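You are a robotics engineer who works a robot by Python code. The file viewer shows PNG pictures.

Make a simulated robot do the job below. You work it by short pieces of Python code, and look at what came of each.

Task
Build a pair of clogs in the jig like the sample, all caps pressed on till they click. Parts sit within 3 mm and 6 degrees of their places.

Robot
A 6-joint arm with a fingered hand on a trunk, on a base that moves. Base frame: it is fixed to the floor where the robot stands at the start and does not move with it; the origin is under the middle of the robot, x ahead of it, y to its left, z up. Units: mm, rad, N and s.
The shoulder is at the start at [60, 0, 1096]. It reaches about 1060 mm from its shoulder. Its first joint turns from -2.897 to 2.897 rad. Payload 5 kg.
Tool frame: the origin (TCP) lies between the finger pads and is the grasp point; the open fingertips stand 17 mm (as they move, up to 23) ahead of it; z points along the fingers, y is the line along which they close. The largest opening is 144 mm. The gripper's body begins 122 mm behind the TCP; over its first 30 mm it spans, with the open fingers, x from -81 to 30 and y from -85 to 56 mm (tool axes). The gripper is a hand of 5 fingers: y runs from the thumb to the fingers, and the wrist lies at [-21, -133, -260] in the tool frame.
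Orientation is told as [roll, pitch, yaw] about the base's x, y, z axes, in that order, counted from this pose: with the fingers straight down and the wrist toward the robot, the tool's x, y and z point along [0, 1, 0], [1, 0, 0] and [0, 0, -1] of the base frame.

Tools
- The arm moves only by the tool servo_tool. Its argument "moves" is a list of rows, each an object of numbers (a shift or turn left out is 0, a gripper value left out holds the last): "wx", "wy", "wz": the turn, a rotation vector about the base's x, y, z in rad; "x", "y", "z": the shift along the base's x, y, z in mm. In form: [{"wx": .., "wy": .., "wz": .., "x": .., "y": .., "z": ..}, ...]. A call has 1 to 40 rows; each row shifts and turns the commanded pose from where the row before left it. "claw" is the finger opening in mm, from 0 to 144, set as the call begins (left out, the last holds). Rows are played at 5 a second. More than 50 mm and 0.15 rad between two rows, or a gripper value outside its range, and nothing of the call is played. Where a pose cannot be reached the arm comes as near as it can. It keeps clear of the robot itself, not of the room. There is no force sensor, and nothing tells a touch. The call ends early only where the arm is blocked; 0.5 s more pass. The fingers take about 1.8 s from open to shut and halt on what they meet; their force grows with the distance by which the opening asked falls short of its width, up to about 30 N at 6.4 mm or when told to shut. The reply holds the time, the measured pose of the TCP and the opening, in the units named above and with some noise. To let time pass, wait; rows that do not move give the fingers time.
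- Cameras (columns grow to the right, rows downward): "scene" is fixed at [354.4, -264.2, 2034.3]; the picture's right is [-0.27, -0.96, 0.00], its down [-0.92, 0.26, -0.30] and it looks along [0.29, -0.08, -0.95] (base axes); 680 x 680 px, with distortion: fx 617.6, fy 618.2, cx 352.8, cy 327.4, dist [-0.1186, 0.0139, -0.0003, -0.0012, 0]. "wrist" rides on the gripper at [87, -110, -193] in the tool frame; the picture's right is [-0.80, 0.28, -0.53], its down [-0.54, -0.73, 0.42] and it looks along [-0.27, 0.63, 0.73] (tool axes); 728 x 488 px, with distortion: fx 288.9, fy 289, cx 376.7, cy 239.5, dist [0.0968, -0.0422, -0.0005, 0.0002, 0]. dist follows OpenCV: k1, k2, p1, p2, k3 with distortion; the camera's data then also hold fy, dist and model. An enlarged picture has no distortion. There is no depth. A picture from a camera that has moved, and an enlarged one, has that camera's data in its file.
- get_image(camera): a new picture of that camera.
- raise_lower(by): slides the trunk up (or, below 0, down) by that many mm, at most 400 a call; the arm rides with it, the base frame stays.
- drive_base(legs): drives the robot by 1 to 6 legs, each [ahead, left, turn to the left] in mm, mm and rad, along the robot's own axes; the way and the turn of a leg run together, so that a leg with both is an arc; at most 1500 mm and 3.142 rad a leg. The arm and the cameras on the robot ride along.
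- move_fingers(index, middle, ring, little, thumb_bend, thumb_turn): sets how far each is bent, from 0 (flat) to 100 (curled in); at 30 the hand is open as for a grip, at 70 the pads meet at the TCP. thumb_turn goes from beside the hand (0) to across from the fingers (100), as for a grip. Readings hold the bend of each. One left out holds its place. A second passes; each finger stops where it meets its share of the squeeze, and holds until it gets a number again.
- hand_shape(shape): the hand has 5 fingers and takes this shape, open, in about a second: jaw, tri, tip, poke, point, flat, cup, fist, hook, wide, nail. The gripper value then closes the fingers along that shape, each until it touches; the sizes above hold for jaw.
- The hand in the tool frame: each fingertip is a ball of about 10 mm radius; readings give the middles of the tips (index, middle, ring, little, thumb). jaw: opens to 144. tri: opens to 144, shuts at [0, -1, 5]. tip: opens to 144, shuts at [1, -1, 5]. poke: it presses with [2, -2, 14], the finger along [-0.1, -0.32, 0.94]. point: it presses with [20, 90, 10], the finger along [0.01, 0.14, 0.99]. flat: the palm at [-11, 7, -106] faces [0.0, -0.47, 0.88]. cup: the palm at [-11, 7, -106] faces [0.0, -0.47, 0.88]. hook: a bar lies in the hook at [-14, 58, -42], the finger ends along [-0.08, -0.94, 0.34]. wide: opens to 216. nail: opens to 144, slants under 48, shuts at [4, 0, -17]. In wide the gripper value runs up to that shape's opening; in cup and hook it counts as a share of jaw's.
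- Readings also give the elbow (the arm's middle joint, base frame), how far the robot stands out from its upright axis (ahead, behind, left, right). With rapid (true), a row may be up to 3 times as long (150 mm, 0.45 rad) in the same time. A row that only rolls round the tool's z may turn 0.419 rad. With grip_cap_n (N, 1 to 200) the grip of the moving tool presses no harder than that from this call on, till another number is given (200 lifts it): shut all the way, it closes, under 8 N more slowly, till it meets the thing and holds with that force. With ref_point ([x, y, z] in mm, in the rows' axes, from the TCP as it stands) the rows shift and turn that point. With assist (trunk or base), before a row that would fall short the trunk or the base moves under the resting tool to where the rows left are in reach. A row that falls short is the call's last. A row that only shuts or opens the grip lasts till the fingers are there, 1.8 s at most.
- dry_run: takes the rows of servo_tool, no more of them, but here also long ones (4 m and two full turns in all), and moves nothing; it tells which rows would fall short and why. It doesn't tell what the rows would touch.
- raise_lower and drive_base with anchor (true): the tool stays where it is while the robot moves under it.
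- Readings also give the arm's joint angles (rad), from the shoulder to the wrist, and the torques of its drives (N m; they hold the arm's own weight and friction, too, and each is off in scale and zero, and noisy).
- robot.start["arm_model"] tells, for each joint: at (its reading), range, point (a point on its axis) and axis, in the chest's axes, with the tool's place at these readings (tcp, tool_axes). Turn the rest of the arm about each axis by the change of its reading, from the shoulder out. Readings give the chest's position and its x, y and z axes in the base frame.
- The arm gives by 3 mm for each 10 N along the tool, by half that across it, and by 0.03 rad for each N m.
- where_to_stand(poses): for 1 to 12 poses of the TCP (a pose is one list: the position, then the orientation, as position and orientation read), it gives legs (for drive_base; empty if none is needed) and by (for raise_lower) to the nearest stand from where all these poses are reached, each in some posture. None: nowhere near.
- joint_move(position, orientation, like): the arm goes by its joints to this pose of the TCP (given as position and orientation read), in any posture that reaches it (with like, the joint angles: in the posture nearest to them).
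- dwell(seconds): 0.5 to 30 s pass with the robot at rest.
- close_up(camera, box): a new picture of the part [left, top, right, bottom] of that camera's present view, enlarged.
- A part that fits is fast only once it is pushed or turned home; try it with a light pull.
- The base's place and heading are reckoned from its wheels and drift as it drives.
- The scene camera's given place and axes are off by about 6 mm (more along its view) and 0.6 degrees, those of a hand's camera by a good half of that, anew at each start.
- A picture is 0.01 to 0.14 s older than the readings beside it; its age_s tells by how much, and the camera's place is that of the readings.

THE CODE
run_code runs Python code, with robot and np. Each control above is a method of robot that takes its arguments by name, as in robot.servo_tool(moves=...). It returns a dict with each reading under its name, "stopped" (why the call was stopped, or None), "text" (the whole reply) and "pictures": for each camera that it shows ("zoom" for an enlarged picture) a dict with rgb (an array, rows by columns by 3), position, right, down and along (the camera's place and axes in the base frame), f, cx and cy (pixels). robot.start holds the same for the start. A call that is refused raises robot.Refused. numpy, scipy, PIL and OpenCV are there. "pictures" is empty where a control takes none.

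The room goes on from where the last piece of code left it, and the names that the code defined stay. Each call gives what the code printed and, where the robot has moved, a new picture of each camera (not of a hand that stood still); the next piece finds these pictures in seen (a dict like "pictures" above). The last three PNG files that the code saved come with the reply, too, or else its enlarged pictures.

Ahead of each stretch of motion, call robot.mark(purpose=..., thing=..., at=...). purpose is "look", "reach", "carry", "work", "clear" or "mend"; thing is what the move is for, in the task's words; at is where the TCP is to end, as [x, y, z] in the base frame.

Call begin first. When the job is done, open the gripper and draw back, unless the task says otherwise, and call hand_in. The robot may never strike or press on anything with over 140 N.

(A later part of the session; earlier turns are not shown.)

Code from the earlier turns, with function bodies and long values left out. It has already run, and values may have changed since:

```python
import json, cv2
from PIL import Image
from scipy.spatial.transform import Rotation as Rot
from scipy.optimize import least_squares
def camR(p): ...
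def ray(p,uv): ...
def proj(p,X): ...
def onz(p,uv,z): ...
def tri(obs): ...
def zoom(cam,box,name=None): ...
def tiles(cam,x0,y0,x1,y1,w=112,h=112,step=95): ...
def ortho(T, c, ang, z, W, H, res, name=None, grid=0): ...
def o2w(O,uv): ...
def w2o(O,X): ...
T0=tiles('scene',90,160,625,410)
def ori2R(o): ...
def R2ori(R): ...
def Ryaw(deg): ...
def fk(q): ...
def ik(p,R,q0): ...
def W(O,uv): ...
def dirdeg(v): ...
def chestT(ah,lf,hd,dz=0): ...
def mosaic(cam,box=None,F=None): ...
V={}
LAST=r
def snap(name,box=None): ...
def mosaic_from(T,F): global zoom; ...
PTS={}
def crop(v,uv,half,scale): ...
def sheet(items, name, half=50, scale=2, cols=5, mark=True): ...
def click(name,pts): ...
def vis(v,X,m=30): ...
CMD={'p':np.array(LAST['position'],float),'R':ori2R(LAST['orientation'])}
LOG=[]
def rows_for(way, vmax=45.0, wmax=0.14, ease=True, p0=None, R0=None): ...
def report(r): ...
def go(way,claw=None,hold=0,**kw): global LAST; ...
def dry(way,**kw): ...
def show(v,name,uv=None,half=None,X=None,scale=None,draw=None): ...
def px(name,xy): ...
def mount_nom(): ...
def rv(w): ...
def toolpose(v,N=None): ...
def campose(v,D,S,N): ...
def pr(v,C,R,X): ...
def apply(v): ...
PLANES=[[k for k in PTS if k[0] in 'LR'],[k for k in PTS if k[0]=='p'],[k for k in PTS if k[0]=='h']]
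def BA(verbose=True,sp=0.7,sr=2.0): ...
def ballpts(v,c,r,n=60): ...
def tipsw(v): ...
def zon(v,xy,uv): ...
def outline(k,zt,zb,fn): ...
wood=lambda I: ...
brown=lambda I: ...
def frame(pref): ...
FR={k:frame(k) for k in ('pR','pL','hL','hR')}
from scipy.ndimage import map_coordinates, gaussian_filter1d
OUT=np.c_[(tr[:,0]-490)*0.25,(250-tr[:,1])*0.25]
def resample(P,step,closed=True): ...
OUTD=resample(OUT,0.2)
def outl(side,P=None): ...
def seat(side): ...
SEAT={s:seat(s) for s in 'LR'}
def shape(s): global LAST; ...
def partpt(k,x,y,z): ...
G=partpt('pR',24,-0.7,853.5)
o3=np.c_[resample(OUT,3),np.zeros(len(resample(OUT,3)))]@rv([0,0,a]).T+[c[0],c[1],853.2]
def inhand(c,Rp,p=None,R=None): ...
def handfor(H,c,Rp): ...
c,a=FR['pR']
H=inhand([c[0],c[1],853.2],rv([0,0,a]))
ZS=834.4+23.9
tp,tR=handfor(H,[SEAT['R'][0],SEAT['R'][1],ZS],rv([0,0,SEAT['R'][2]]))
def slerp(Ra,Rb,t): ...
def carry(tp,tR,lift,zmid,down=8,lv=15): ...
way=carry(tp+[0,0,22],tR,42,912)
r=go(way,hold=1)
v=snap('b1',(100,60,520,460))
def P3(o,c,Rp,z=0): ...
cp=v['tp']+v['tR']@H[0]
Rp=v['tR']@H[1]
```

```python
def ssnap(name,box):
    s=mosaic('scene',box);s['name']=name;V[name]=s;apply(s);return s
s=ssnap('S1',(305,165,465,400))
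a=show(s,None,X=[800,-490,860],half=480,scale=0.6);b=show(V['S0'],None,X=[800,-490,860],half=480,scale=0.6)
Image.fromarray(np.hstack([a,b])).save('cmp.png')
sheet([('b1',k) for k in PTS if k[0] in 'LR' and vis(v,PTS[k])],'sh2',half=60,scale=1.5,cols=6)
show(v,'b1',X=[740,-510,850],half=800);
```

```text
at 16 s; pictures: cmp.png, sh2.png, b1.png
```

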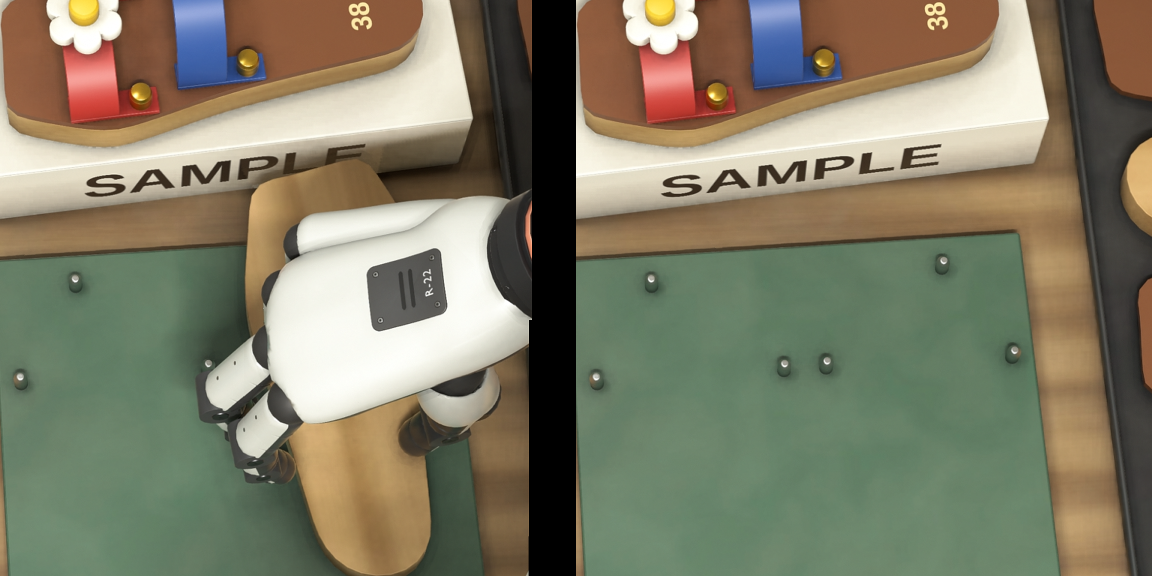

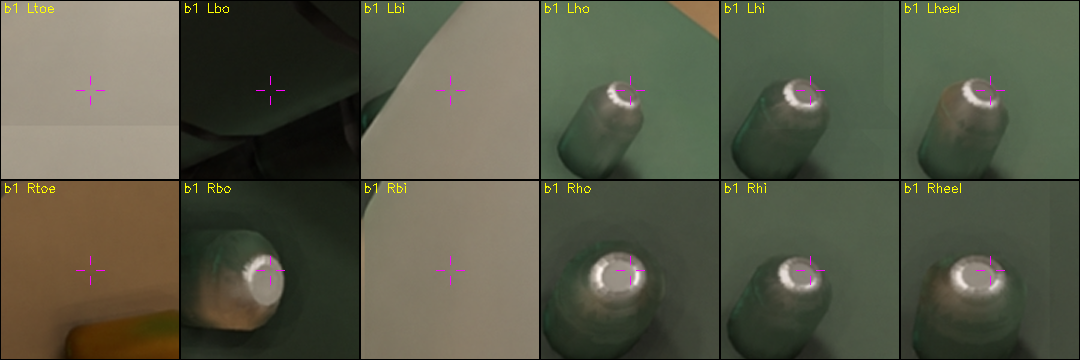

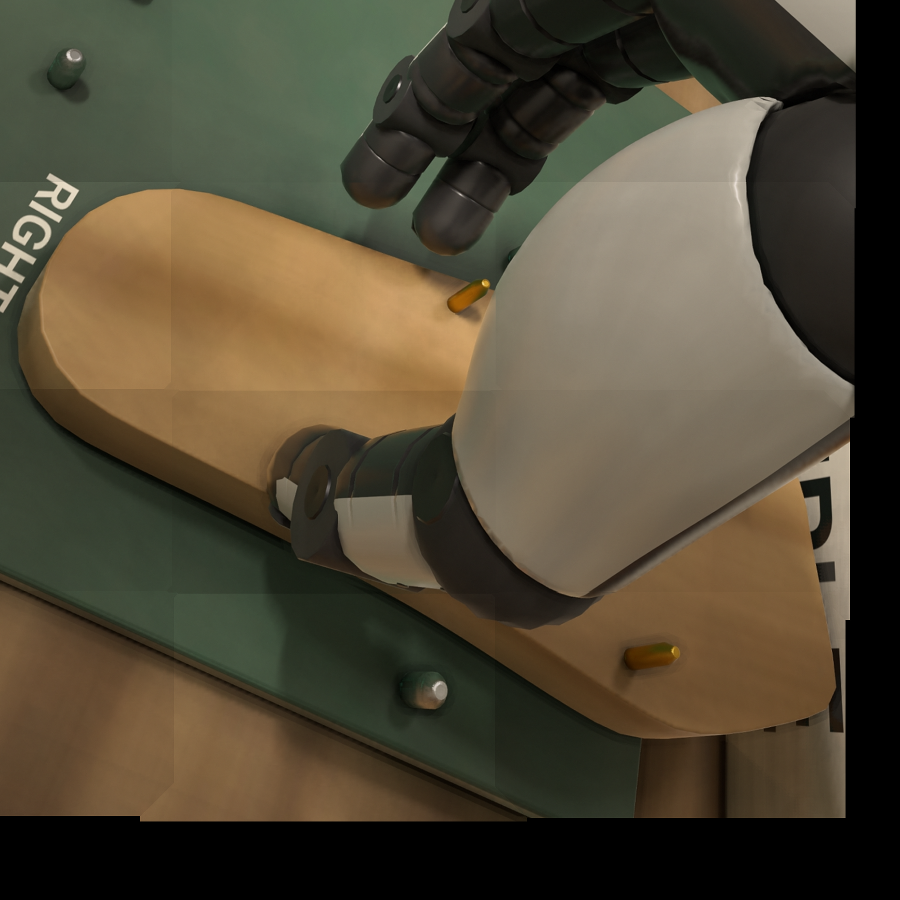

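```python
click('sh2',[(622,91),(803,91),(981,90),(265,283),(616,274),(800,272),(977,275)])
BA()
def mosaic_from(T,F,base=None):
    ext=np.array([[(-p['cx'])/p['f'],(-p['cy'])/p['f'],(p['rgb'].shape[1]-1-p['cx'])/p['f'],(p['rgb'].shape[0]-1-p['cy'])/p['f']] for p in T])*F
    cx,cy=-np.floor(ext[:,0].min()),-np.floor(ext[:,1].min())
    Wd,Hd=int(ext[:,2].max()+cx)+1,int(ext[:,3].max()+cy)+1
    out=np.zeros((Hd,Wd,3),np.float32);wt=np.zeros((Hd,Wd),np.float32)
    for p,e in zip(T,ext):
        u0,v0,u1,v1=int(np.ceil(e[0]+cx)),int(np.ceil(e[1]+cy)),int(e[2]+cx),int(e[3]+cy)
        u,v=np.meshgrid(np.arange(u0,u1),np.arange(v0,v1))
        mu=((u-cx)/F*p['f']+p['cx']).astype(np.float32);mv=((v-cy)/F*p['f']+p['cy']).astype(np.float32)
        hh,ww=p['rgb'].shape[:2]
        m=np.clip(np.minimum(mu,ww-1-mu),0.01,90)*np.clip(np.minimum(mv,hh-1-mv),0.01,90)
        im=cv2.remap(p['rgb'],mu,mv,cv2.INTER_LINEAR)
        out[v0:v1,u0:u1]+=im*m[...,None];wt[v0:v1,u0:u1]+=m
    out=(out/np.maximum(wt,1e-6)[...,None]).astype(np.uint8);b=T[0]
    return dict(rgb=out,f=F,cx=cx,cy=cy,position=np.array(b['position']),right=b['right'],down=b['down'],along=b['along'],C0=np.array(b['position'],float),R0=camR(b).T)
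def mosaic(cam,box):
    if cam=='wrist': w,h,sx,sy,F=120,80,104,68,1700.
    else: w,h,sx,sy,F=112,112,98,98,3650.
    x0,y0,x1,y1=box
    xs=np.linspace(x0,max(x0,x1-w),int(np.ceil(max(0,x1-w-x0)/sx))+1); ys=np.linspace(y0,max(y0,y1-h),int(np.ceil(max(0,y1-h-y0)/sy))+1)
    v=mosaic_from([zoom(cam,[x,y,x+w,y+h]) for y in ys for x in xs],F);v['cam']=cam;return v
def snap(name,box=(200,140,480,440)):
    v=mosaic('wrist',box); v['p']=np.array(LAST['position']);v['R']=ori2R(LAST['orientation']);v['tips']=np.array(LAST['fingertips']);v['name']=name
    v['cp'],v['cR']=CMD['p'].copy(),CMD['R'].copy();V[name]=v;apply(v);return v
V['S0']['rgb']=mosaic_from(T0,3650.)['rgb']
def hsv(c):
    return cv2.cvtColor(np.clip(c,0,255).astype(np.uint8).reshape(-1,1,3),cv2.COLOR_RGB2HSV).reshape(-1,3).astype(float)
def is_wood(c): h=hsv(c);return (h[:,0]>13)&(h[:,0]<25)&(h[:,1]>85)&(h[:,2]>60)
def is_brown(c): h=hsv(c);return (h[:,0]>4)&(h[:,0]<15)&(h[:,1]>95)&(h[:,2]>35)
def is_red(c): h=hsv(c);return ((h[:,0]<6)|(h[:,0]>172))&(h[:,1]>130)&(h[:,2]>35)
def is_blue(c): h=hsv(c);return (h[:,0]>102)&(h[:,0]<128)&(h[:,1]>70)&(h[:,2]>25)
def curve(P,closed=True,step=2.):
    Q=resample(np.array(P,float),step,closed)
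    T=(np.roll(Q,-1,0)-np.roll(Q,1,0)) if closed else np.gradient(Q,axis=0)
    return Q,T/np.linalg.norm(T,axis=1)[:,None]
def circ(c,r,n=24):
    t=np.linspace(0,2*np.pi,n,endpoint=False)
    return np.array(c,float)+r*np.c_[np.cos(t),np.sin(t),0*t],np.c_[-np.sin(t),np.cos(t),0*t]
def find_edges(v,P,T,rad,pred,thr=4.):
    u=proj(v,P);t=proj(v,P+0.3*T)-u;t/=np.linalg.norm(t,axis=1)[:,None]+1e-9;n=np.c_[-t[:,1],t[:,0]]
    s=np.arange(-rad-6,rad+6.1,1.)
    acc=0
    for k in (-2,0,2):
        q=(u[:,None]+s[None,:,None]*n[:,None]+k*t[:,None]).astype(np.float32)
        acc=acc+cv2.remap(v['rgb'],q[...,0],q[...,1],cv2.INTER_LINEAR).astype(np.float32)/3
    g=np.linalg.norm(gaussian_filter1d(acc,1.0,axis=1,order=1),axis=2)
    pk=np.zeros_like(g,bool);pk[:,1:-1]=(g[:,1:-1]>=g[:,:-2])&(g[:,1:-1]>g[:,2:]);pk[:,:6]=False;pk[:,-6:]=False
    if pred is not None:
        ok=pred(acc.reshape(-1,3)).reshape(g.shape);pk&=(np.roll(ok,3,1)|np.roll(ok,-3,1))
    sc=np.where(pk&(g>thr),np.sqrt(np.minimum(g,30))*np.exp(-0.5*(s/(0.7*rad))**2),0)
    i=sc.argmax(1);r_=np.arange(len(u));good=(sc[r_,i]>0)&(acc.sum(2).min(1)>0)
    i=np.clip(i,1,len(s)-2);a,b,c=g[r_,i-1],g[r_,i],g[r_,i+1];off=s[i]+np.clip(0.5*(a-c)/(a-2*b+c-1e-9),-.5,.5)
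    return good,u+off[:,None]*n,n
def fit(views,model,c,Rp,pred=None,pts=(),prior=(5,5,5,.05,.05,.05),rads=(16,10,6,4),masks={},verbose=True,thr=4.):
    # model(view,c,R) -> (P,T) in the part frame; the pose is c,R ; prior: sd of world x,y,z and turns
    c0=np.array(c,float);R0=Rp;x=np.zeros(6);prior=np.array(prior,float)
    pose=lambda x:(c0+x[:3],rv(x[3:])@R0)
    for rad in rads:
        c,Rp=pose(x);E=[]
        for v in views:
            P,T=model(v,c,Rp);rr=rad if v['cam']=='wrist' else max(3,int(rad*0.5))
            good,e,n=find_edges(v,P@Rp.T+c,T@Rp.T,rr,pred,thr)
            if v['name'] in masks: good&=masks[v['name']](P,e)
            E.append((v,P[good],e[good],n[good]))
        def f(x):
            c,Rp=pose(x);res=[]
            for v,P,e,n in E:
                if len(P): res.append(((proj(v,P@Rp.T+c)-e)*n).sum(1)/(1. if v['cam']=='wrist' else 0.6))
            for v,P,uv in pts: res.append((proj(v,Rp@np.array(P,float)+c)[0]-uv)*2)
            return np.concatenate(res)
        sc=max(1.,rad/5)
        def g(x):
            r_=f(x);return np.r_[np.sign(r_)*sc*np.sqrt(np.log1p((r_/sc)**2))*0.5,x/prior]
        s=least_squares(g,x,x_scale=[1,1,1,.01,.01,.01]);x=s.x
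    c,Rp=pose(x);r_=f(x);sd=np.sqrt(np.diag(np.linalg.inv(s.jac.T@s.jac)))
    FIT['E']=E
    if verbose: print('fit',c.round(2),'rpy',Rot.from_matrix(Rp).as_euler('xyz',degrees=True).round(2),'n',[len(e[1]) for e in E],'inl',(np.abs(r_)<1.5).mean().round(2),'sd',sd[:3].round(2),np.degrees(sd[3:]).round(2))
    return c,Rp
FIT={}
def plate_model(side,th,holes=False):
    o=outl(side);P,T=curve(np.c_[o,np.zeros(len(o))],step=3.)
    sgn=np.sign(cv2.contourArea(o.astype(np.float32),True));N=np.c_[T[:,1],-T[:,0],0*T[:,0]]*sgn
    HP=[circ([*p,0],3.2,12) for p in pegs(side)] if holes else []
    def m(v,c,R):
        cam=R.T@(v['position']-c);k=((cam-P)*N).sum(1)/np.linalg.norm(cam-P,axis=1)>0.12
        return np.vstack([P,P[k]-[0,0,th]]+[h[0] for h in HP]),np.vstack([T,T[k]]+[h[1] for h in HP])
    return m
def pegs(side):
    return np.array([[0,31.37],[0,-31.37],[63.15,29.75],[63.15,-44.4]]) if side=='R' else np.array([[0,31.37],[0,-31.37],[63.15,44.4],[63.15,-29.75]])
def overlay(v,model,c,R,col=(0,255,0)):
    P,T=model(v,c,R);return (P@R.T+c,col)
v=V['b1'];pg=pegs('R')
pts=[(v,[*pg[0],14.7],px('b1',(486,283))),(v,[*pg[3],14.7],px('b1',(675,652))),(v,[*pg[0],0],px('b1',(455,306))),(v,[*pg[3],0],px('b1',(635,660))),(v,[-107.2,-2,0],px('b1',(60,235)))]
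m=plate_model('R',23.9)
def f(x):
    return np.concatenate([proj(v,rv(x[3:])@np.array(P)+x[:3])[0]-uv for v,P,uv in pts[:4]]+[[(x[2]-864)*3,(x[3])*100,(x[4]+0.05)*100]])
x=least_squares(f,[740,-505,862,0,-0.05,-0.2]).x;print(x)
c,Rp=fit([v,V['S1']],m,x[:3],rv(x[3:]),is_wood,pts[:4],rads=(30,20,12,8,5))
show(v,'o1',X=[740,-510,850],half=800,draw=[overlay(v,m,c,Rp)]);show(V['S1'],'o2',X=[760,-510,850],half=450,draw=[overlay(V['S1'],m,c,Rp)]);
```

```text
S0 rms 0.16 worst Lheel 0.7 None
a0 rms 0.66 worst Lheel 2.2 [ 0.04 -0.31  0.55  1.55 -0.93 -0.34]
a1 rms 0.38 worst Rtoe 0.8 [-0.21  0.21 -0.36 -1.33  1.21 -0.1 ]
b1 rms 0.45 worst Lho 0.8 [ 0.15  0.1  -0.14  0.45 -0.    0.2 ]
tip a1 [-0.03 -0.68]
tip a1 [ 0.94 -2.38]
tip a0 [-1.73  1.53]
tip a0 [-1.11  0.68]
D [ 0.92 -0.33  1.8  -1.04  1.6  -0.36] +- [0.77 0.66 0.84 1.53 1.91 2.62]
S [ 3.86 -1.34 -5.67 -3.81 12.58  4.29]
planes [np.float64(846.9), np.float64(868.0), np.float64(834.9)] pt sd [1.51 1.3  1.44]
[ 727.89 -504.85  863.72   -0.05   -0.05   -0.07]
fit [ 728.76 -504.19  862.09] rpy [-4.32 -2.71 -4.71] n [170, 152] inl 0.55 sd [0.07 0.04 0.11] [0.14 0.06 0.03]
at 16 s; pictures: o1.png, o2.png
```

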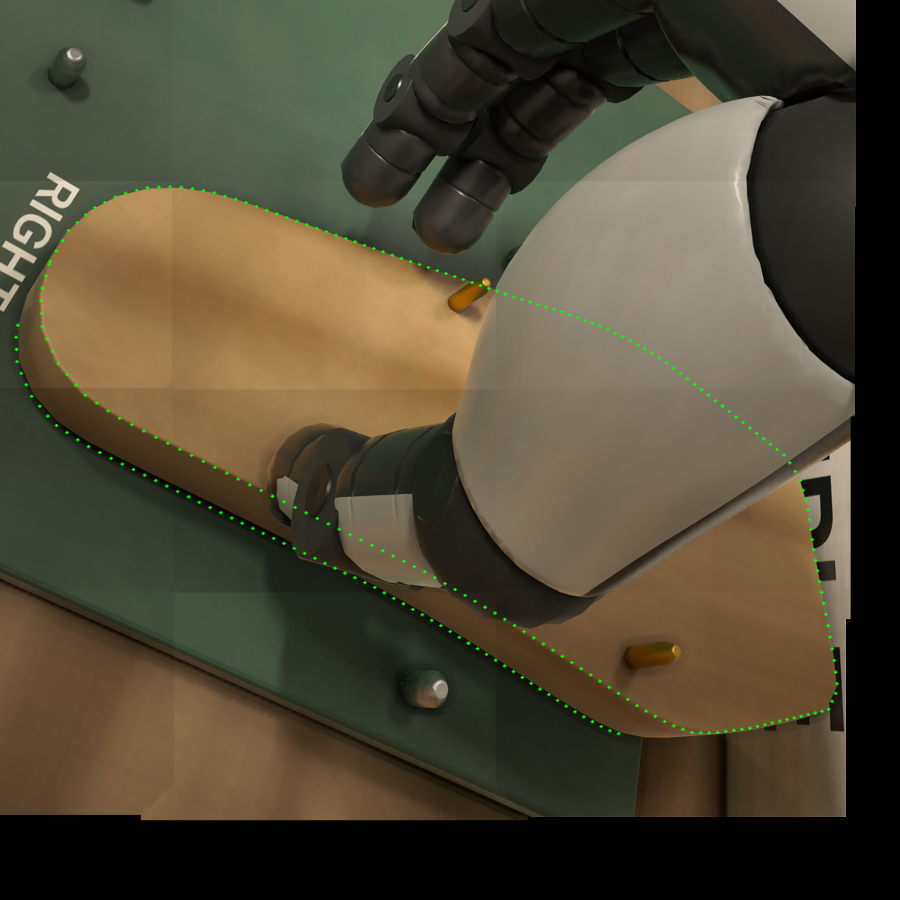

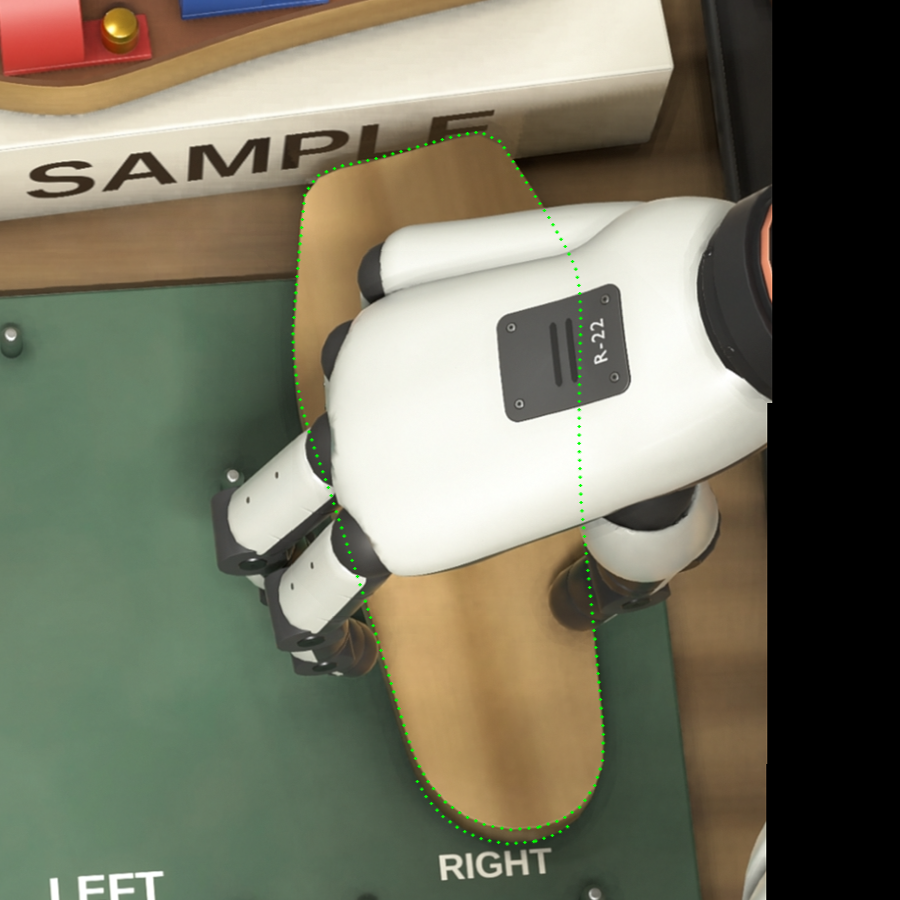

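```python
SOLE=(c,Rp)
# thickness from the first views
c0,a0=FR['pR']
for th in (21,22,23,24):
    cc,RR=fit([V['a0'],V['a1'],V['S0']],plate_model('R',th),[c0[0],c0[1],853.2],rv([0,0,a0]),is_wood,rads=(10,6,4))
c,Rp=SOLE
Hd=(Ryaw(78.5).T@rv([0,0,np.radians(-11.5)])@np.array([-4.,0,5.5]),Ryaw(78.5).T@rv([0,0,np.radians(-11.5)]))
gp,gR=handfor(Hd,c,Rp);print(gp,np.degrees(R2ori(gR)))
tips=np.array([[12.4,58.2,5.7],[-12.6,59.1,5.4],[-0.2,-59.8,3.6]])@gR.T+gp
print(tips,[[round(np.linalg.norm((t-PTS[k])[:2]),1) for k in ('Rbi','Rbo','Lbi')] for t in tips])
```

```text
fit [ 624.95 -732.32  851.66] rpy [   0.47   -0.15 -101.7 ] n [175, 203, 276] inl 0.7 sd [0.05 0.06 0.1 ] [0.07 0.09 0.04]
fit [ 625.   -732.37  851.76] rpy [   0.51   -0.17 -101.68] n [172, 205, 276] inl 0.66 sd [0.05 0.07 0.1 ] [0.07 0.1  0.04]
fit [ 625.13 -732.47  851.53] rpy [   0.65   -0.2  -101.66] n [144, 198, 276] inl 0.65 sd [0.05 0.07 0.1 ] [0.07 0.09 0.04]
fit [ 625.23 -732.51  851.37] rpy [   0.72   -0.17 -101.61] n [118, 193, 275] inl 0.66 sd [0.05 0.07 0.1 ] [0.08 0.09 0.04]
[ 732.97 -504.96  856.81] [-2.71  4.31 85.08]
[[ 725.83 -446.57  846.16]
 [ 750.78 -447.7   847.58]
 [ 728.2  -564.67  857.73]] [[np.float64(43.1), np.float64(121.0), np.float64(47.3)], [np.float64(20.0), np.float64(118.5), np.float64(24.3)], [np.float64(112.1), np.float64(16.8), np.float64(136.4)]]
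at 16 s; pictures: none, as the robot has not moved
```

```python
TH=22.0
robot.mark(purpose='mend',thing='right sole',at=gp.tolist())
r=go([(CMD['p']+[3,-2,6],None,3),(gp+[0,0,27],gR,12),(gp,None,10)],claw=98)
r=go([],claw=0,grip_cap_n=25);print(r['fingertips'])
Hn=inhand(c,Rp)
r=go([(gp+[0,0,8],None,4)]);print(r['fingertips'])
v=snap('b2',(170,170,520,440))
m=plate_model('R',TH)
def inhand_fit(views,H,m,pred,**kw):
    v=views[0];c,Rp=fit(views,m,v['tp']+v['tR']@H[0],v['tR']@H[1],pred,**kw)
    H2=inhand(c,Rp,v['tp'],v['tR']);print('in hand',H2[0].round(2),'change',(H2[0]-H[0]).round(2),Rot.from_matrix(H2[1]@H[1].T).as_rotvec(degrees=True).round(2))
    return H2,c,Rp
H2,c2,R2=inhand_fit([v],Hn,m,is_wood,rads=(30,20,12,8,5))
show(v,'o1',X=[740,-510,860],half=900,draw=[overlay(v,m,c2,R2)]);
```

```text
t 18.4 cmd [ 733.  -505.   856.8] meas-cmd [ 1.1  0.2 -0.8] [-1.  1.  1.] open 97.3 stop None tq [-0.66, -33.11, 0.1, -9.07, 2.79, 1.05, 0.08]
t 19.7 cmd [ 733.  -505.   856.8] meas-cmd [ 1.   0.1 -0.7] [-1.  2.  3.] open 77.6 stop None tq [-1.14, -31.7, 0.58, -8.49, 2.63, 1.32, 0.09]
[[11.7, 48.3, 6.2], [-12.4, 50.1, 5.0], [-34.6, -10.2, -81.7], [-50.7, -10.6, -90.2], [-0.2, -50.1, 4.7]]
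t 20.6 cmd [ 733.  -505.   864.8] meas-cmd [ 0.9 -0.2 -2.1] [-1.  0.  0.] open 76.3 stop None tq [-0.94, -33.4, 0.1, -8.37, 2.77, 1.34, -0.02]
[[14.0, 47.3, 6.0], [-12.4, 50.1, 5.0], [-35.0, -8.0, -92.6], [-51.5, -8.3, -100.0], [1.4, -50.4, 5.0]]
fit [ 727.91 -502.47  867.79] rpy [-7.99 -0.59 -5.06] n [176] inl 0.82 sd [0.1  0.11 0.22] [0.11 0.13 0.06]
in hand [ 4.15  2.27 -5.55] change [ 0.15  2.27 -0.05] [3.75 1.92 0.15]
at 21 s; pictures: scene, wrist, o1.png
```

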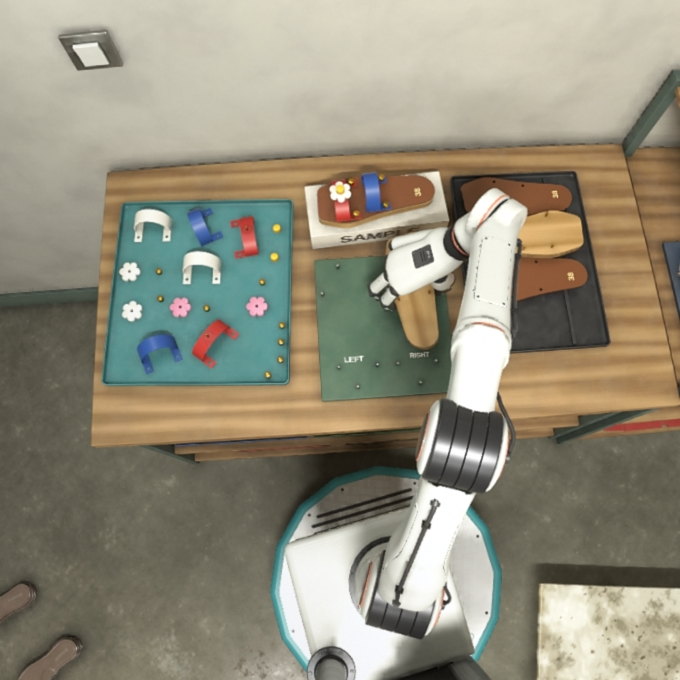

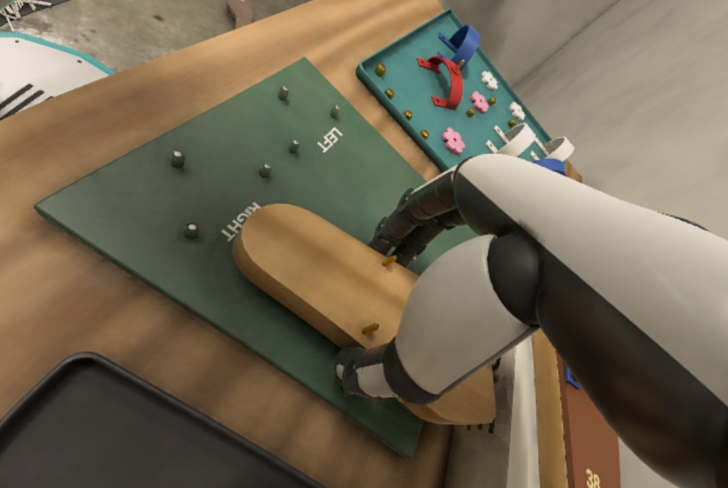

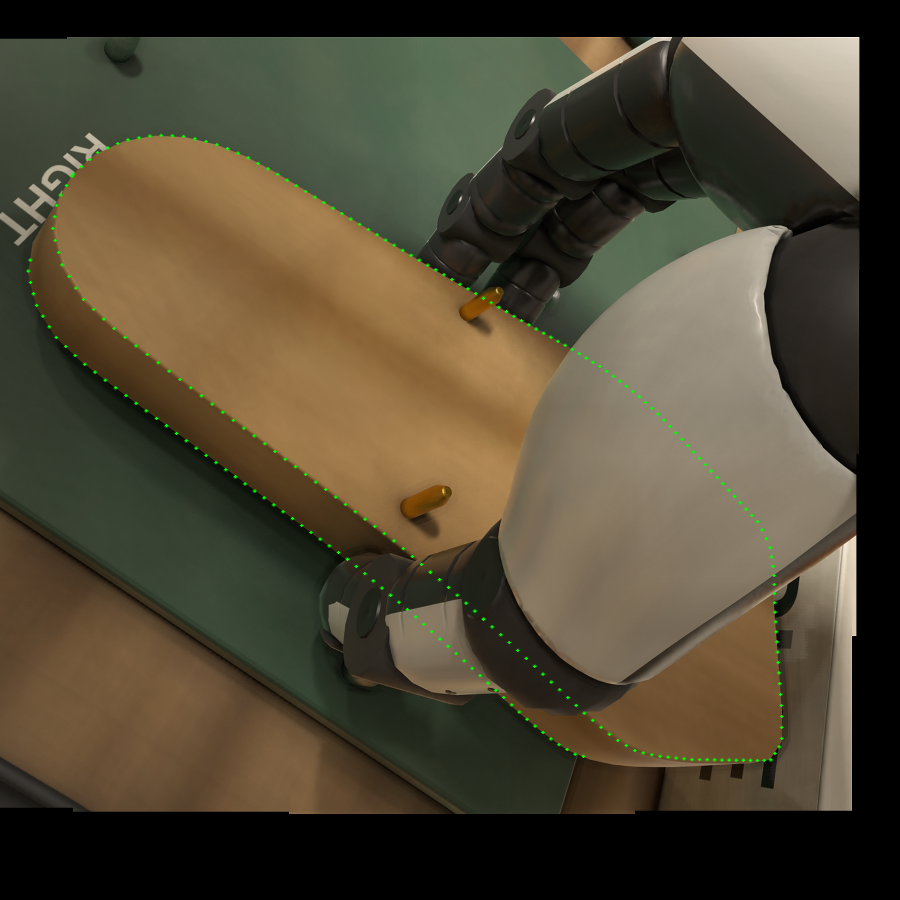

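```python
H=H2
def seatpose(side,z): return np.array([SEAT[side][0],SEAT[side][1],z]),rv([0,0,SEAT[side][2]])
SEAT={s:seat(s) for s in 'LR'}
ZJ=834.6
tp,tR=handfor(H,*seatpose('R',ZJ+TH+15.5));tp=tp+[-0.5,0,1.5];print(tp,np.degrees(R2ori(tR)))
robot.mark(purpose='mend',thing='right sole',at=(tp-[0,0,15]).tolist())
r=go([(CMD['p']+[-3,1,6],slerp(CMD['R'],tR,0.4),6),(tp+[0,0,1],tR,14)]);print(r['fingertips'])
v=snap('b3',(130,130,520,440))
H2,c2,R2=inhand_fit([v],H,m,is_wood,rads=(30,20,12,8,5))
show(v,'o1',X=[660,-490,860],half=1000,draw=[overlay(v,m,c2,R2),(np.array([PTS[k] for k in PTS]),(255,0,255))]);
```

```text
L seat [ 696.97 -372.12] -11.483045824060754 pin distances [4.89 5.31 5.38 5.41 5.35 4.91]
R seat [ 673.48 -488.74] -11.548902269904397 pin distances [5.11 5.43 5.5  5.52 5.47 5.12]
[ 676.85 -491.46  868.06] [-1.93 -3.75 78.66]
t 22.4 cmd [ 676.9 -491.5  869.1] meas-cmd [ 0.6  0.5 -0.7] [-2.  2.  2.] open 76.3 stop None tq [-2.29, -29.7, 0.64, -8.93, 3.06, 1.73, 0.16]
[[14.0, 47.3, 6.0], [-12.4, 50.1, 5.0], [-36.6, -7.7, -92.9], [-51.5, -8.3, -100.0], [1.4, -50.4, 5.0]]
fit [ 672.72 -489.57  874.03] rpy [ -0.51  -0.42 -11.89] n [173] inl 0.68 sd [0.09 0.17 0.25] [0.12 0.17 0.11]
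in hand [ 4.19  1.74 -6.66] change [ 0.05 -0.53 -1.11] [ 0.4  -0.55  0.33]
at 22 s; pictures: scene, wrist, o1.png
```

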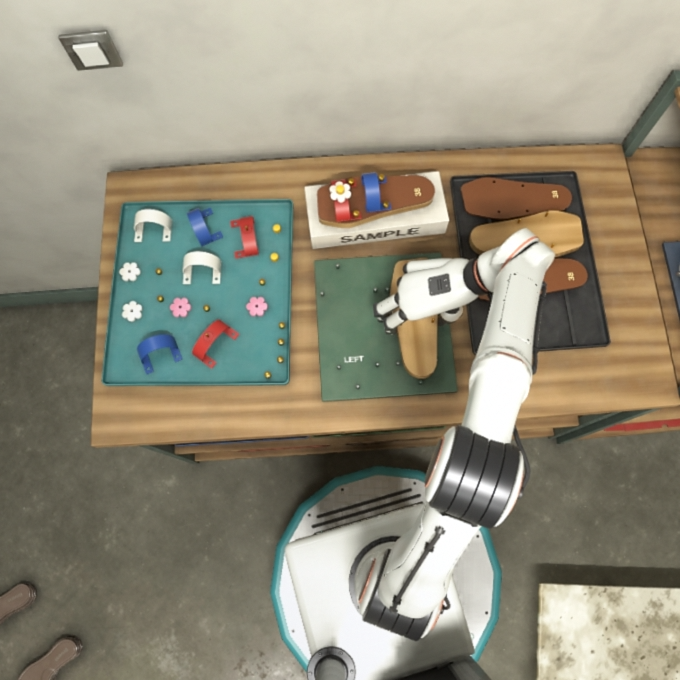

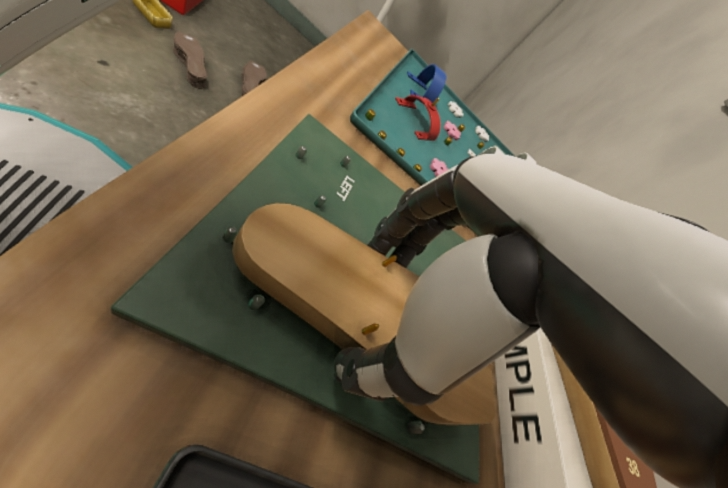

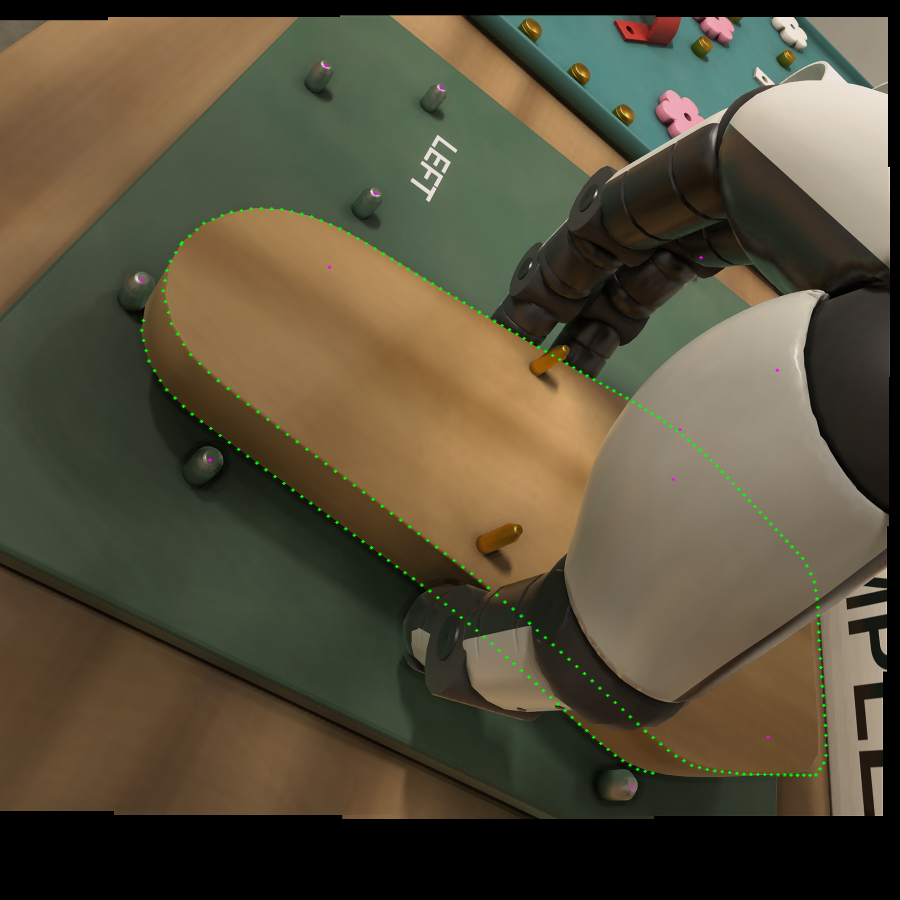

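```python
s=ssnap('S2',(370,240,465,400))
c2,R2=fit([v,s],m,v['tp']+v['tR']@H[0],v['tR']@H[1],is_wood,rads=(6,4,4),prior=(1,1,1,.005,.005,.005))
sheet([('b3',k) for k in PTS if k[0] in 'LR' and vis(v,PTS[k]) and k in('Lho','Lhi','Lheel','Rho','Rheel','Rbo')],'sh2',half=40,scale=2,cols=6)
def pin_clear(side,c,R):
    q=(np.array([PTS[side+k] for k in ('toe','bo','bi','ho','hi','heel')])-c)@R;o=outl(side,OUTD)
    return np.array([np.linalg.norm(o-a[:2],axis=1).min()*(-1 if cv2.pointPolygonTest(o.astype(np.float32),tuple(map(float,a[:2])),False)>0 else 1) for a in q])
print(pin_clear('R',c2,R2),SEAT['R'],np.degrees(SEAT['R'][2]))
show(s,'o2',X=[680,-490,860],half=450,draw=[overlay(s,m,c2,R2),(np.array([PTS[k] for k in PTS]),(255,0,255))]);
```

```text
fit [ 672.77 -488.83  872.6 ] rpy [ -0.04   0.15 -11.73] n [166, 90] inl 0.64 sd [0.07 0.06 0.1 ] [0.11 0.07 0.04]
[5.99 5.1  6.17 5.39 5.4  4.37] [ 673.48 -488.74   -0.2 ] -11.548902269904397
at 22 s; pictures: sh2.png, o2.png
```

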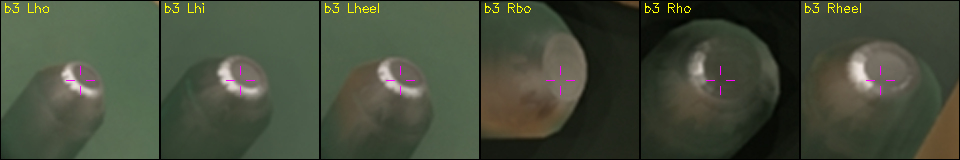

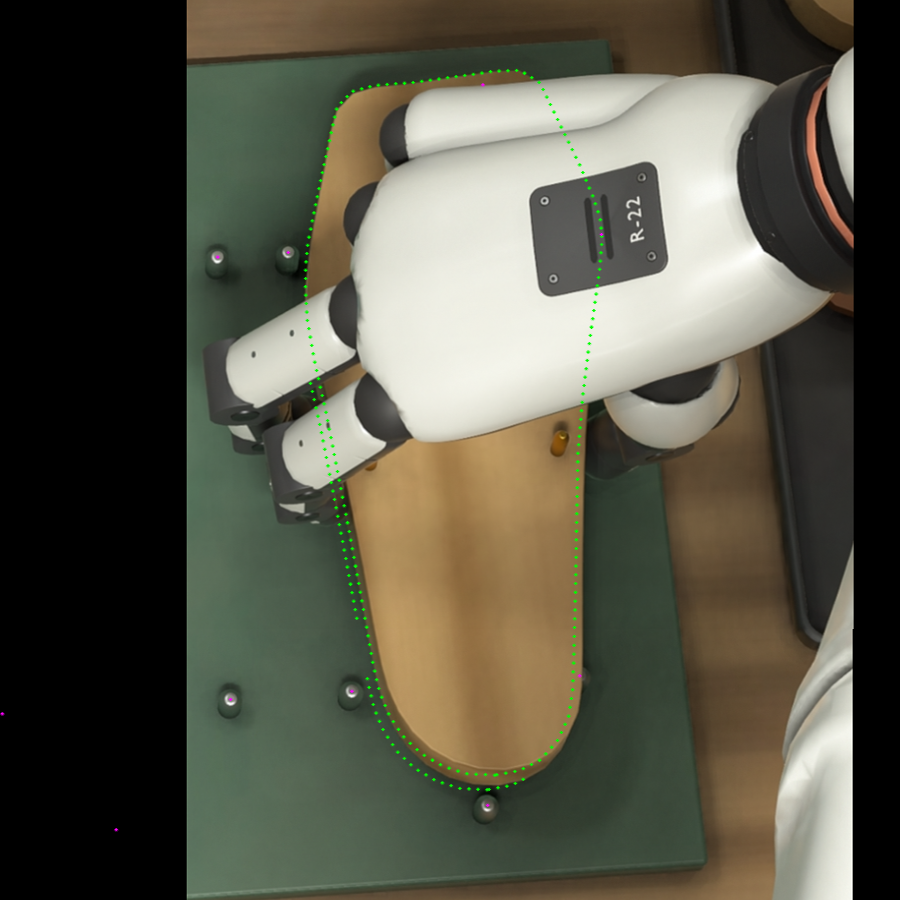

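```python
click('sh2',[(83,76),(244,73),(403,74),(565,67),(728,67),(887,67)])
BA()
SEAT={s:seat(s) for s in 'LR'};FR={k:frame(k) for k in ('pR','pL','hL','hR')}
Pd,Td=curve(np.c_[OUT,0*OUT[:,0]],step=1.5);sg=np.sign(cv2.contourArea(OUT.astype(np.float32),True));Nd=np.c_[Td[:,1],-Td[:,0],0*Td[:,0]]*sg
ZI=np.mean([PTS[k][2] for k in PLANES[2]]);ZP=np.mean([PTS[k][2] for k in PLANES[1]]);print(ZI,ZP)
offs={}
for k,z,pred in (('hR',ZI,is_brown),('hL',ZI,is_brown),('pR',ZP-16.2,is_wood),('pL',ZP-16.2,is_wood)):
    c,a=FR[k];c=np.array([c[0],c[1],z]);Rz=rv([0,0,a]);mir=np.array([1,1 if k[1]=='R' else -1,1])
    Pw=(Pd*mir)@Rz.T+c;Nw=(Nd*mir)@Rz.T;s0=V['S0']
    good,e,n=find_edges(s0,Pw,(Td*mir)@Rz.T,5,pred)
    good&=((s0['position']-Pw)*Nw).sum(1)<-30
    o=np.array([(onz(s0,u,z)-p)@nn for u,p,nn in zip(e,Pw,Nw)]);o[~good]=np.nan;offs[k]=o
img=np.full((400,1200,3),255,np.uint8)
for (k,o),col in zip(offs.items(),[(255,0,0),(0,160,0),(0,0,255),(0,0,0)]):
    for i,x in enumerate(o):
        if np.isfinite(x): cv2.circle(img,(int(i*1200/len(o)),int(200-x*100)),2,col,-1)
cv2.line(img,(0,200),(1200,200),(128,128,128));cv2.line(img,(0,100),(1200,100),(200,200,200));cv2.line(img,(0,300),(1200,300),(200,200,200))
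for i in range(0,len(Pd),25): cv2.putText(img,'%d,%d'%tuple(Pd[i,:2]),(int(i*1200/len(Pd)),390),0,0.35,(0,0,0))
Image.fromarray(img).save('ol.png')
```

```text
S0 rms 0.16 worst Lheel 0.6 None
a0 rms 0.67 worst Lheel 2.3 [ 0.09 -0.23  0.58  1.52 -0.69 -0.44]
a1 rms 0.38 worst Rtoe 0.8 [-0.23  0.16 -0.33 -1.24  1.31 -0.15]
b1 rms 0.5 worst Rheel 1.0 [ 0.18  0.47 -0.03  0.09  0.05  0.21]
b3 rms 0.24 worst Rheel 0.5 [-0.05 -0.38 -0.17  0.8  -0.19  0.15]
tip a1 [ 0.14 -0.62]
tip a1 [ 0.93 -2.46]
tip a0 [-1.68  1.73]
tip a0 [-1.21  0.73]
D [ 1.11 -0.68  1.57 -1.5   1.64 -0.12] +- [0.7  0.57 0.76 1.38 1.76 2.43]
S [ 3.08 -1.43 -5.61 -3.61 12.    4.08]
planes [np.float64(847.3), np.float64(868.4), np.float64(835.4)] pt sd [1.39 1.26 1.29]
L seat [ 696.79 -372.02] -11.494596384784494 pin distances [4.91 5.3  5.37 5.4  5.35 4.92]
R seat [ 673.27 -488.6 ] -11.56042701815934 pin distances [5.11 5.42 5.49 5.51 5.46 5.13]
pR [ 624.76 -731.57  868.38] -101.44724758937215 [[0.01, 31.3], [-0.01, -31.3], [63.01, 29.87], [63.04, -44.25]]
pL [ 804.92 -765.68  868.37] -101.6465698616565 [[-0.04, 31.15], [0.04, -31.15], [62.95, 44.5], [62.86, -29.46]]
hL [ 715.48 -778.25  835.36] 78.4267095562121 [[-0.02, 31.38], [0.02, -31.38], [63.01, 44.53], [62.98, -29.53]]
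hR [ 894.98 -815.    835.36] 78.45430648181849 [[-0.02, 31.35], [0.02, -31.35], [62.99, 29.97], [62.95, -44.1]]
835.3616452574458 868.3682101651859
at 22 s; pictures: ol.png
```

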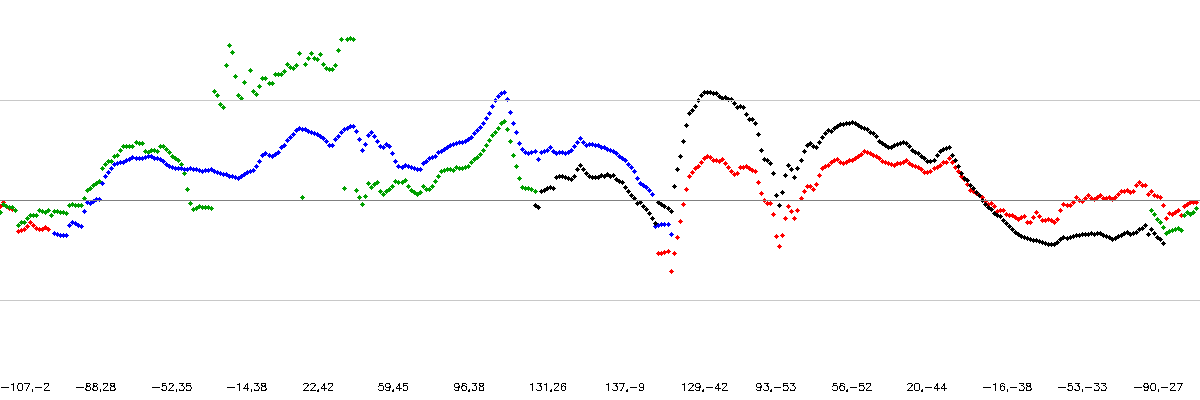

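```python
A=np.array(list(offs.values()));A[1][A[1]>0.85]=np.nan
o=np.nanmean(A,0);k=np.isfinite(o);o=np.interp(np.arange(len(o)),np.where(k)[0],o[k]);o=gaussian_filter1d(o,1.5,mode='wrap')
OUT=(Pd+Nd*o[:,None])[:,:2];OUTD=resample(OUT,0.2)
def pegs(side):
    return np.array([[0,31.33],[0,-31.33],[63.0,29.75],[63.0,-44.35]]) if side=='R' else np.array([[0,31.33],[0,-31.33],[63.0,44.35],[63.0,-29.75]])
SEAT={s_:seat(s_) for s_ in 'LR'};ZJ=np.mean([PTS[k][2] for k in PLANES[0]])-12.2
m=plate_model('R',TH)
c2,R2=fit([v,s],m,v['tp']+v['tR']@H[0]+[1,-1.5,1.5],v['tR']@H[1],is_wood,rads=(20,14,8,5,4),prior=(3,3,3,.02,.02,.02))
print(pin_clear('R',c2,R2))
show(s,'o2',X=[680,-490,860],half=450,draw=[overlay(s,m,c2,R2),(np.array([PTS[k] for k in PTS]),(255,0,255))]);
show(v,'o1',X=[660,-490,860],half=1000,draw=[overlay(v,m,c2,R2),(np.array([PTS[k] for k in PTS]),(255,0,255))]);
```

```text
L seat [ 696.74 -371.78] -11.562422822146443 pin distances [4.89 5.22 5.26 5.25 5.23 4.91]
R seat [ 673.13 -488.79] -11.488363617454 pin distances [5.09 5.34 5.37 5.37 5.34 5.1 ]
fit [ 672.78 -490.72  874.17] rpy [ -0.78   1.16 -11.  ] n [173, 167] inl 0.72 sd [0.05 0.04 0.06] [0.08 0.04 0.03]
[5.42 3.77 7.12 2.42 8.11 4.93]
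at 22 s; pictures: o2.png, o1.png
```

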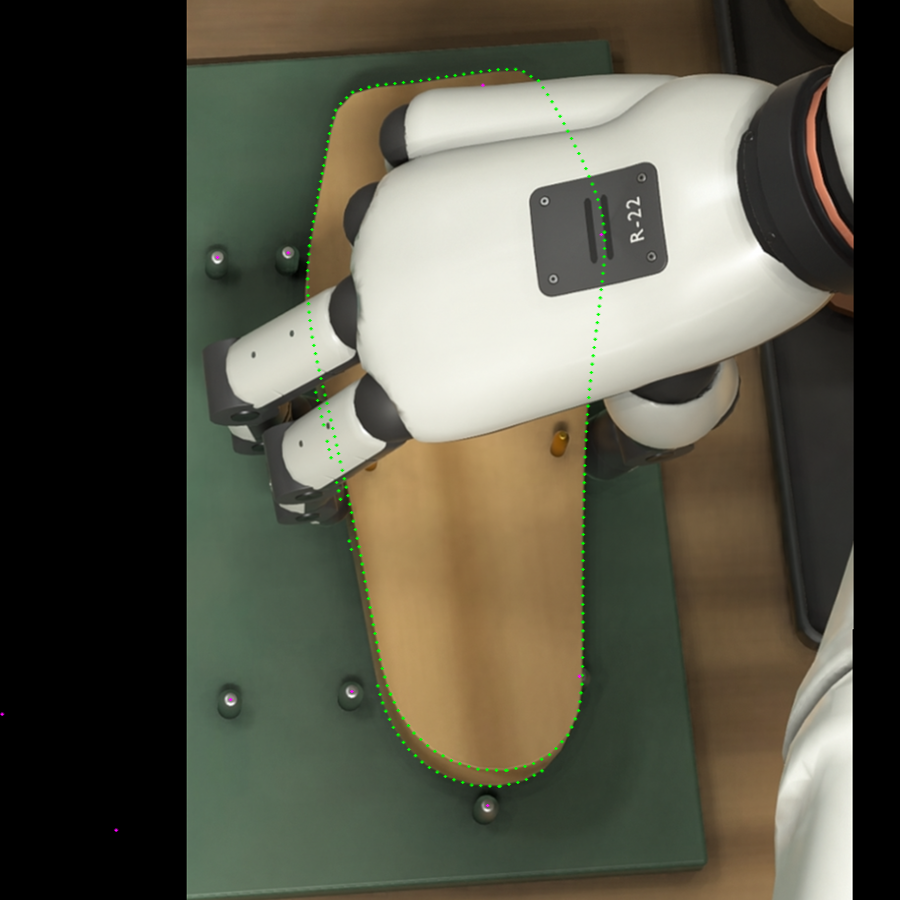

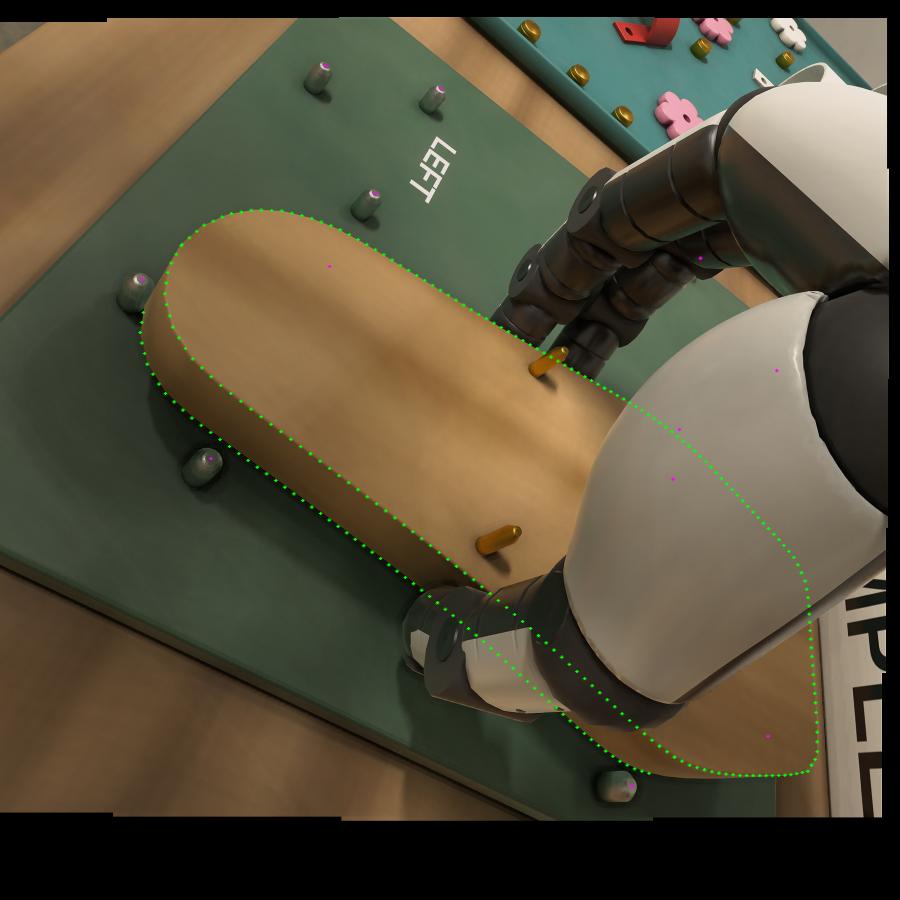

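```python
def corr(c,R,ct,Rt):
    dR=Rt@R.T;return np.array(ct)+dR@(CMD['p']-c),dR@CMD['R']
ct,Rt=seatpose('R',ZJ+TH+1.2);Rt=Rt@rv([np.radians(-1.5),0,0])
tp,tR=corr(c2,R2,ct,Rt);print(tp,np.degrees(R2ori(tR)),(np.array(LAST['fingertips'])@tR.T+tp)[[0,1,4],2]-10-ZJ)
robot.mark(purpose='carry',thing='right sole',at=tp.tolist())
r=go([(tp+[0,0,14.5],tR),(tp,None,4)])
if not r['stopped'] and abs(LOG[-1][3][2])<2.5:
    robot.mark(purpose='clear',thing='right sole',at=(tp+[0,0,60]).tolist())
    r=go([],claw=94)
v=snap('b4',(130,130,520,440));s=ssnap('S3',(370,240,465,400))
c2,R2=fit([v,s],m,*seatpose('R',ZJ+TH),is_wood,rads=(14,8,5,4),prior=(3,3,3,.02,.02,.02));print(pin_clear('R',c2,R2))
show(v,'o1',X=[660,-490,860],half=1000,draw=[overlay(v,m,c2,R2),(np.array([PTS[k] for k in PTS]),(255,0,255))]);
```

```text
[ 677.29 -489.66  853.29] [-3.1  -3.03 78.25] [3.94 6.5  0.45]
t 23.7 cmd [ 677.3 -489.7  853.3] meas-cmd [-0.8 -0.2  0.7] [-2.  1.  0.] open 76.1 stop None tq [-1.46, -27.83, 0.55, -7.55, 2.79, 1.34, 0.01]
t 25.2 cmd [ 677.3 -489.7  853.3] meas-cmd [0.8 1.2 0.2] [-5. -1.  0.] open 95.1 stop None tq [-0.91, -27.68, -0.39, -8.1, 2.74, 1.48, 0.04]
fit [ 673.28 -489.    855.62] rpy [ -0.35   0.33 -11.17] n [146, 164] inl 0.74 sd [0.07 0.04 0.07] [0.09 0.05 0.03]
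[4.81 5.52 5.15 4.79 5.95 5.34]
at 25 s; pictures: scene, wrist, o1.png
```

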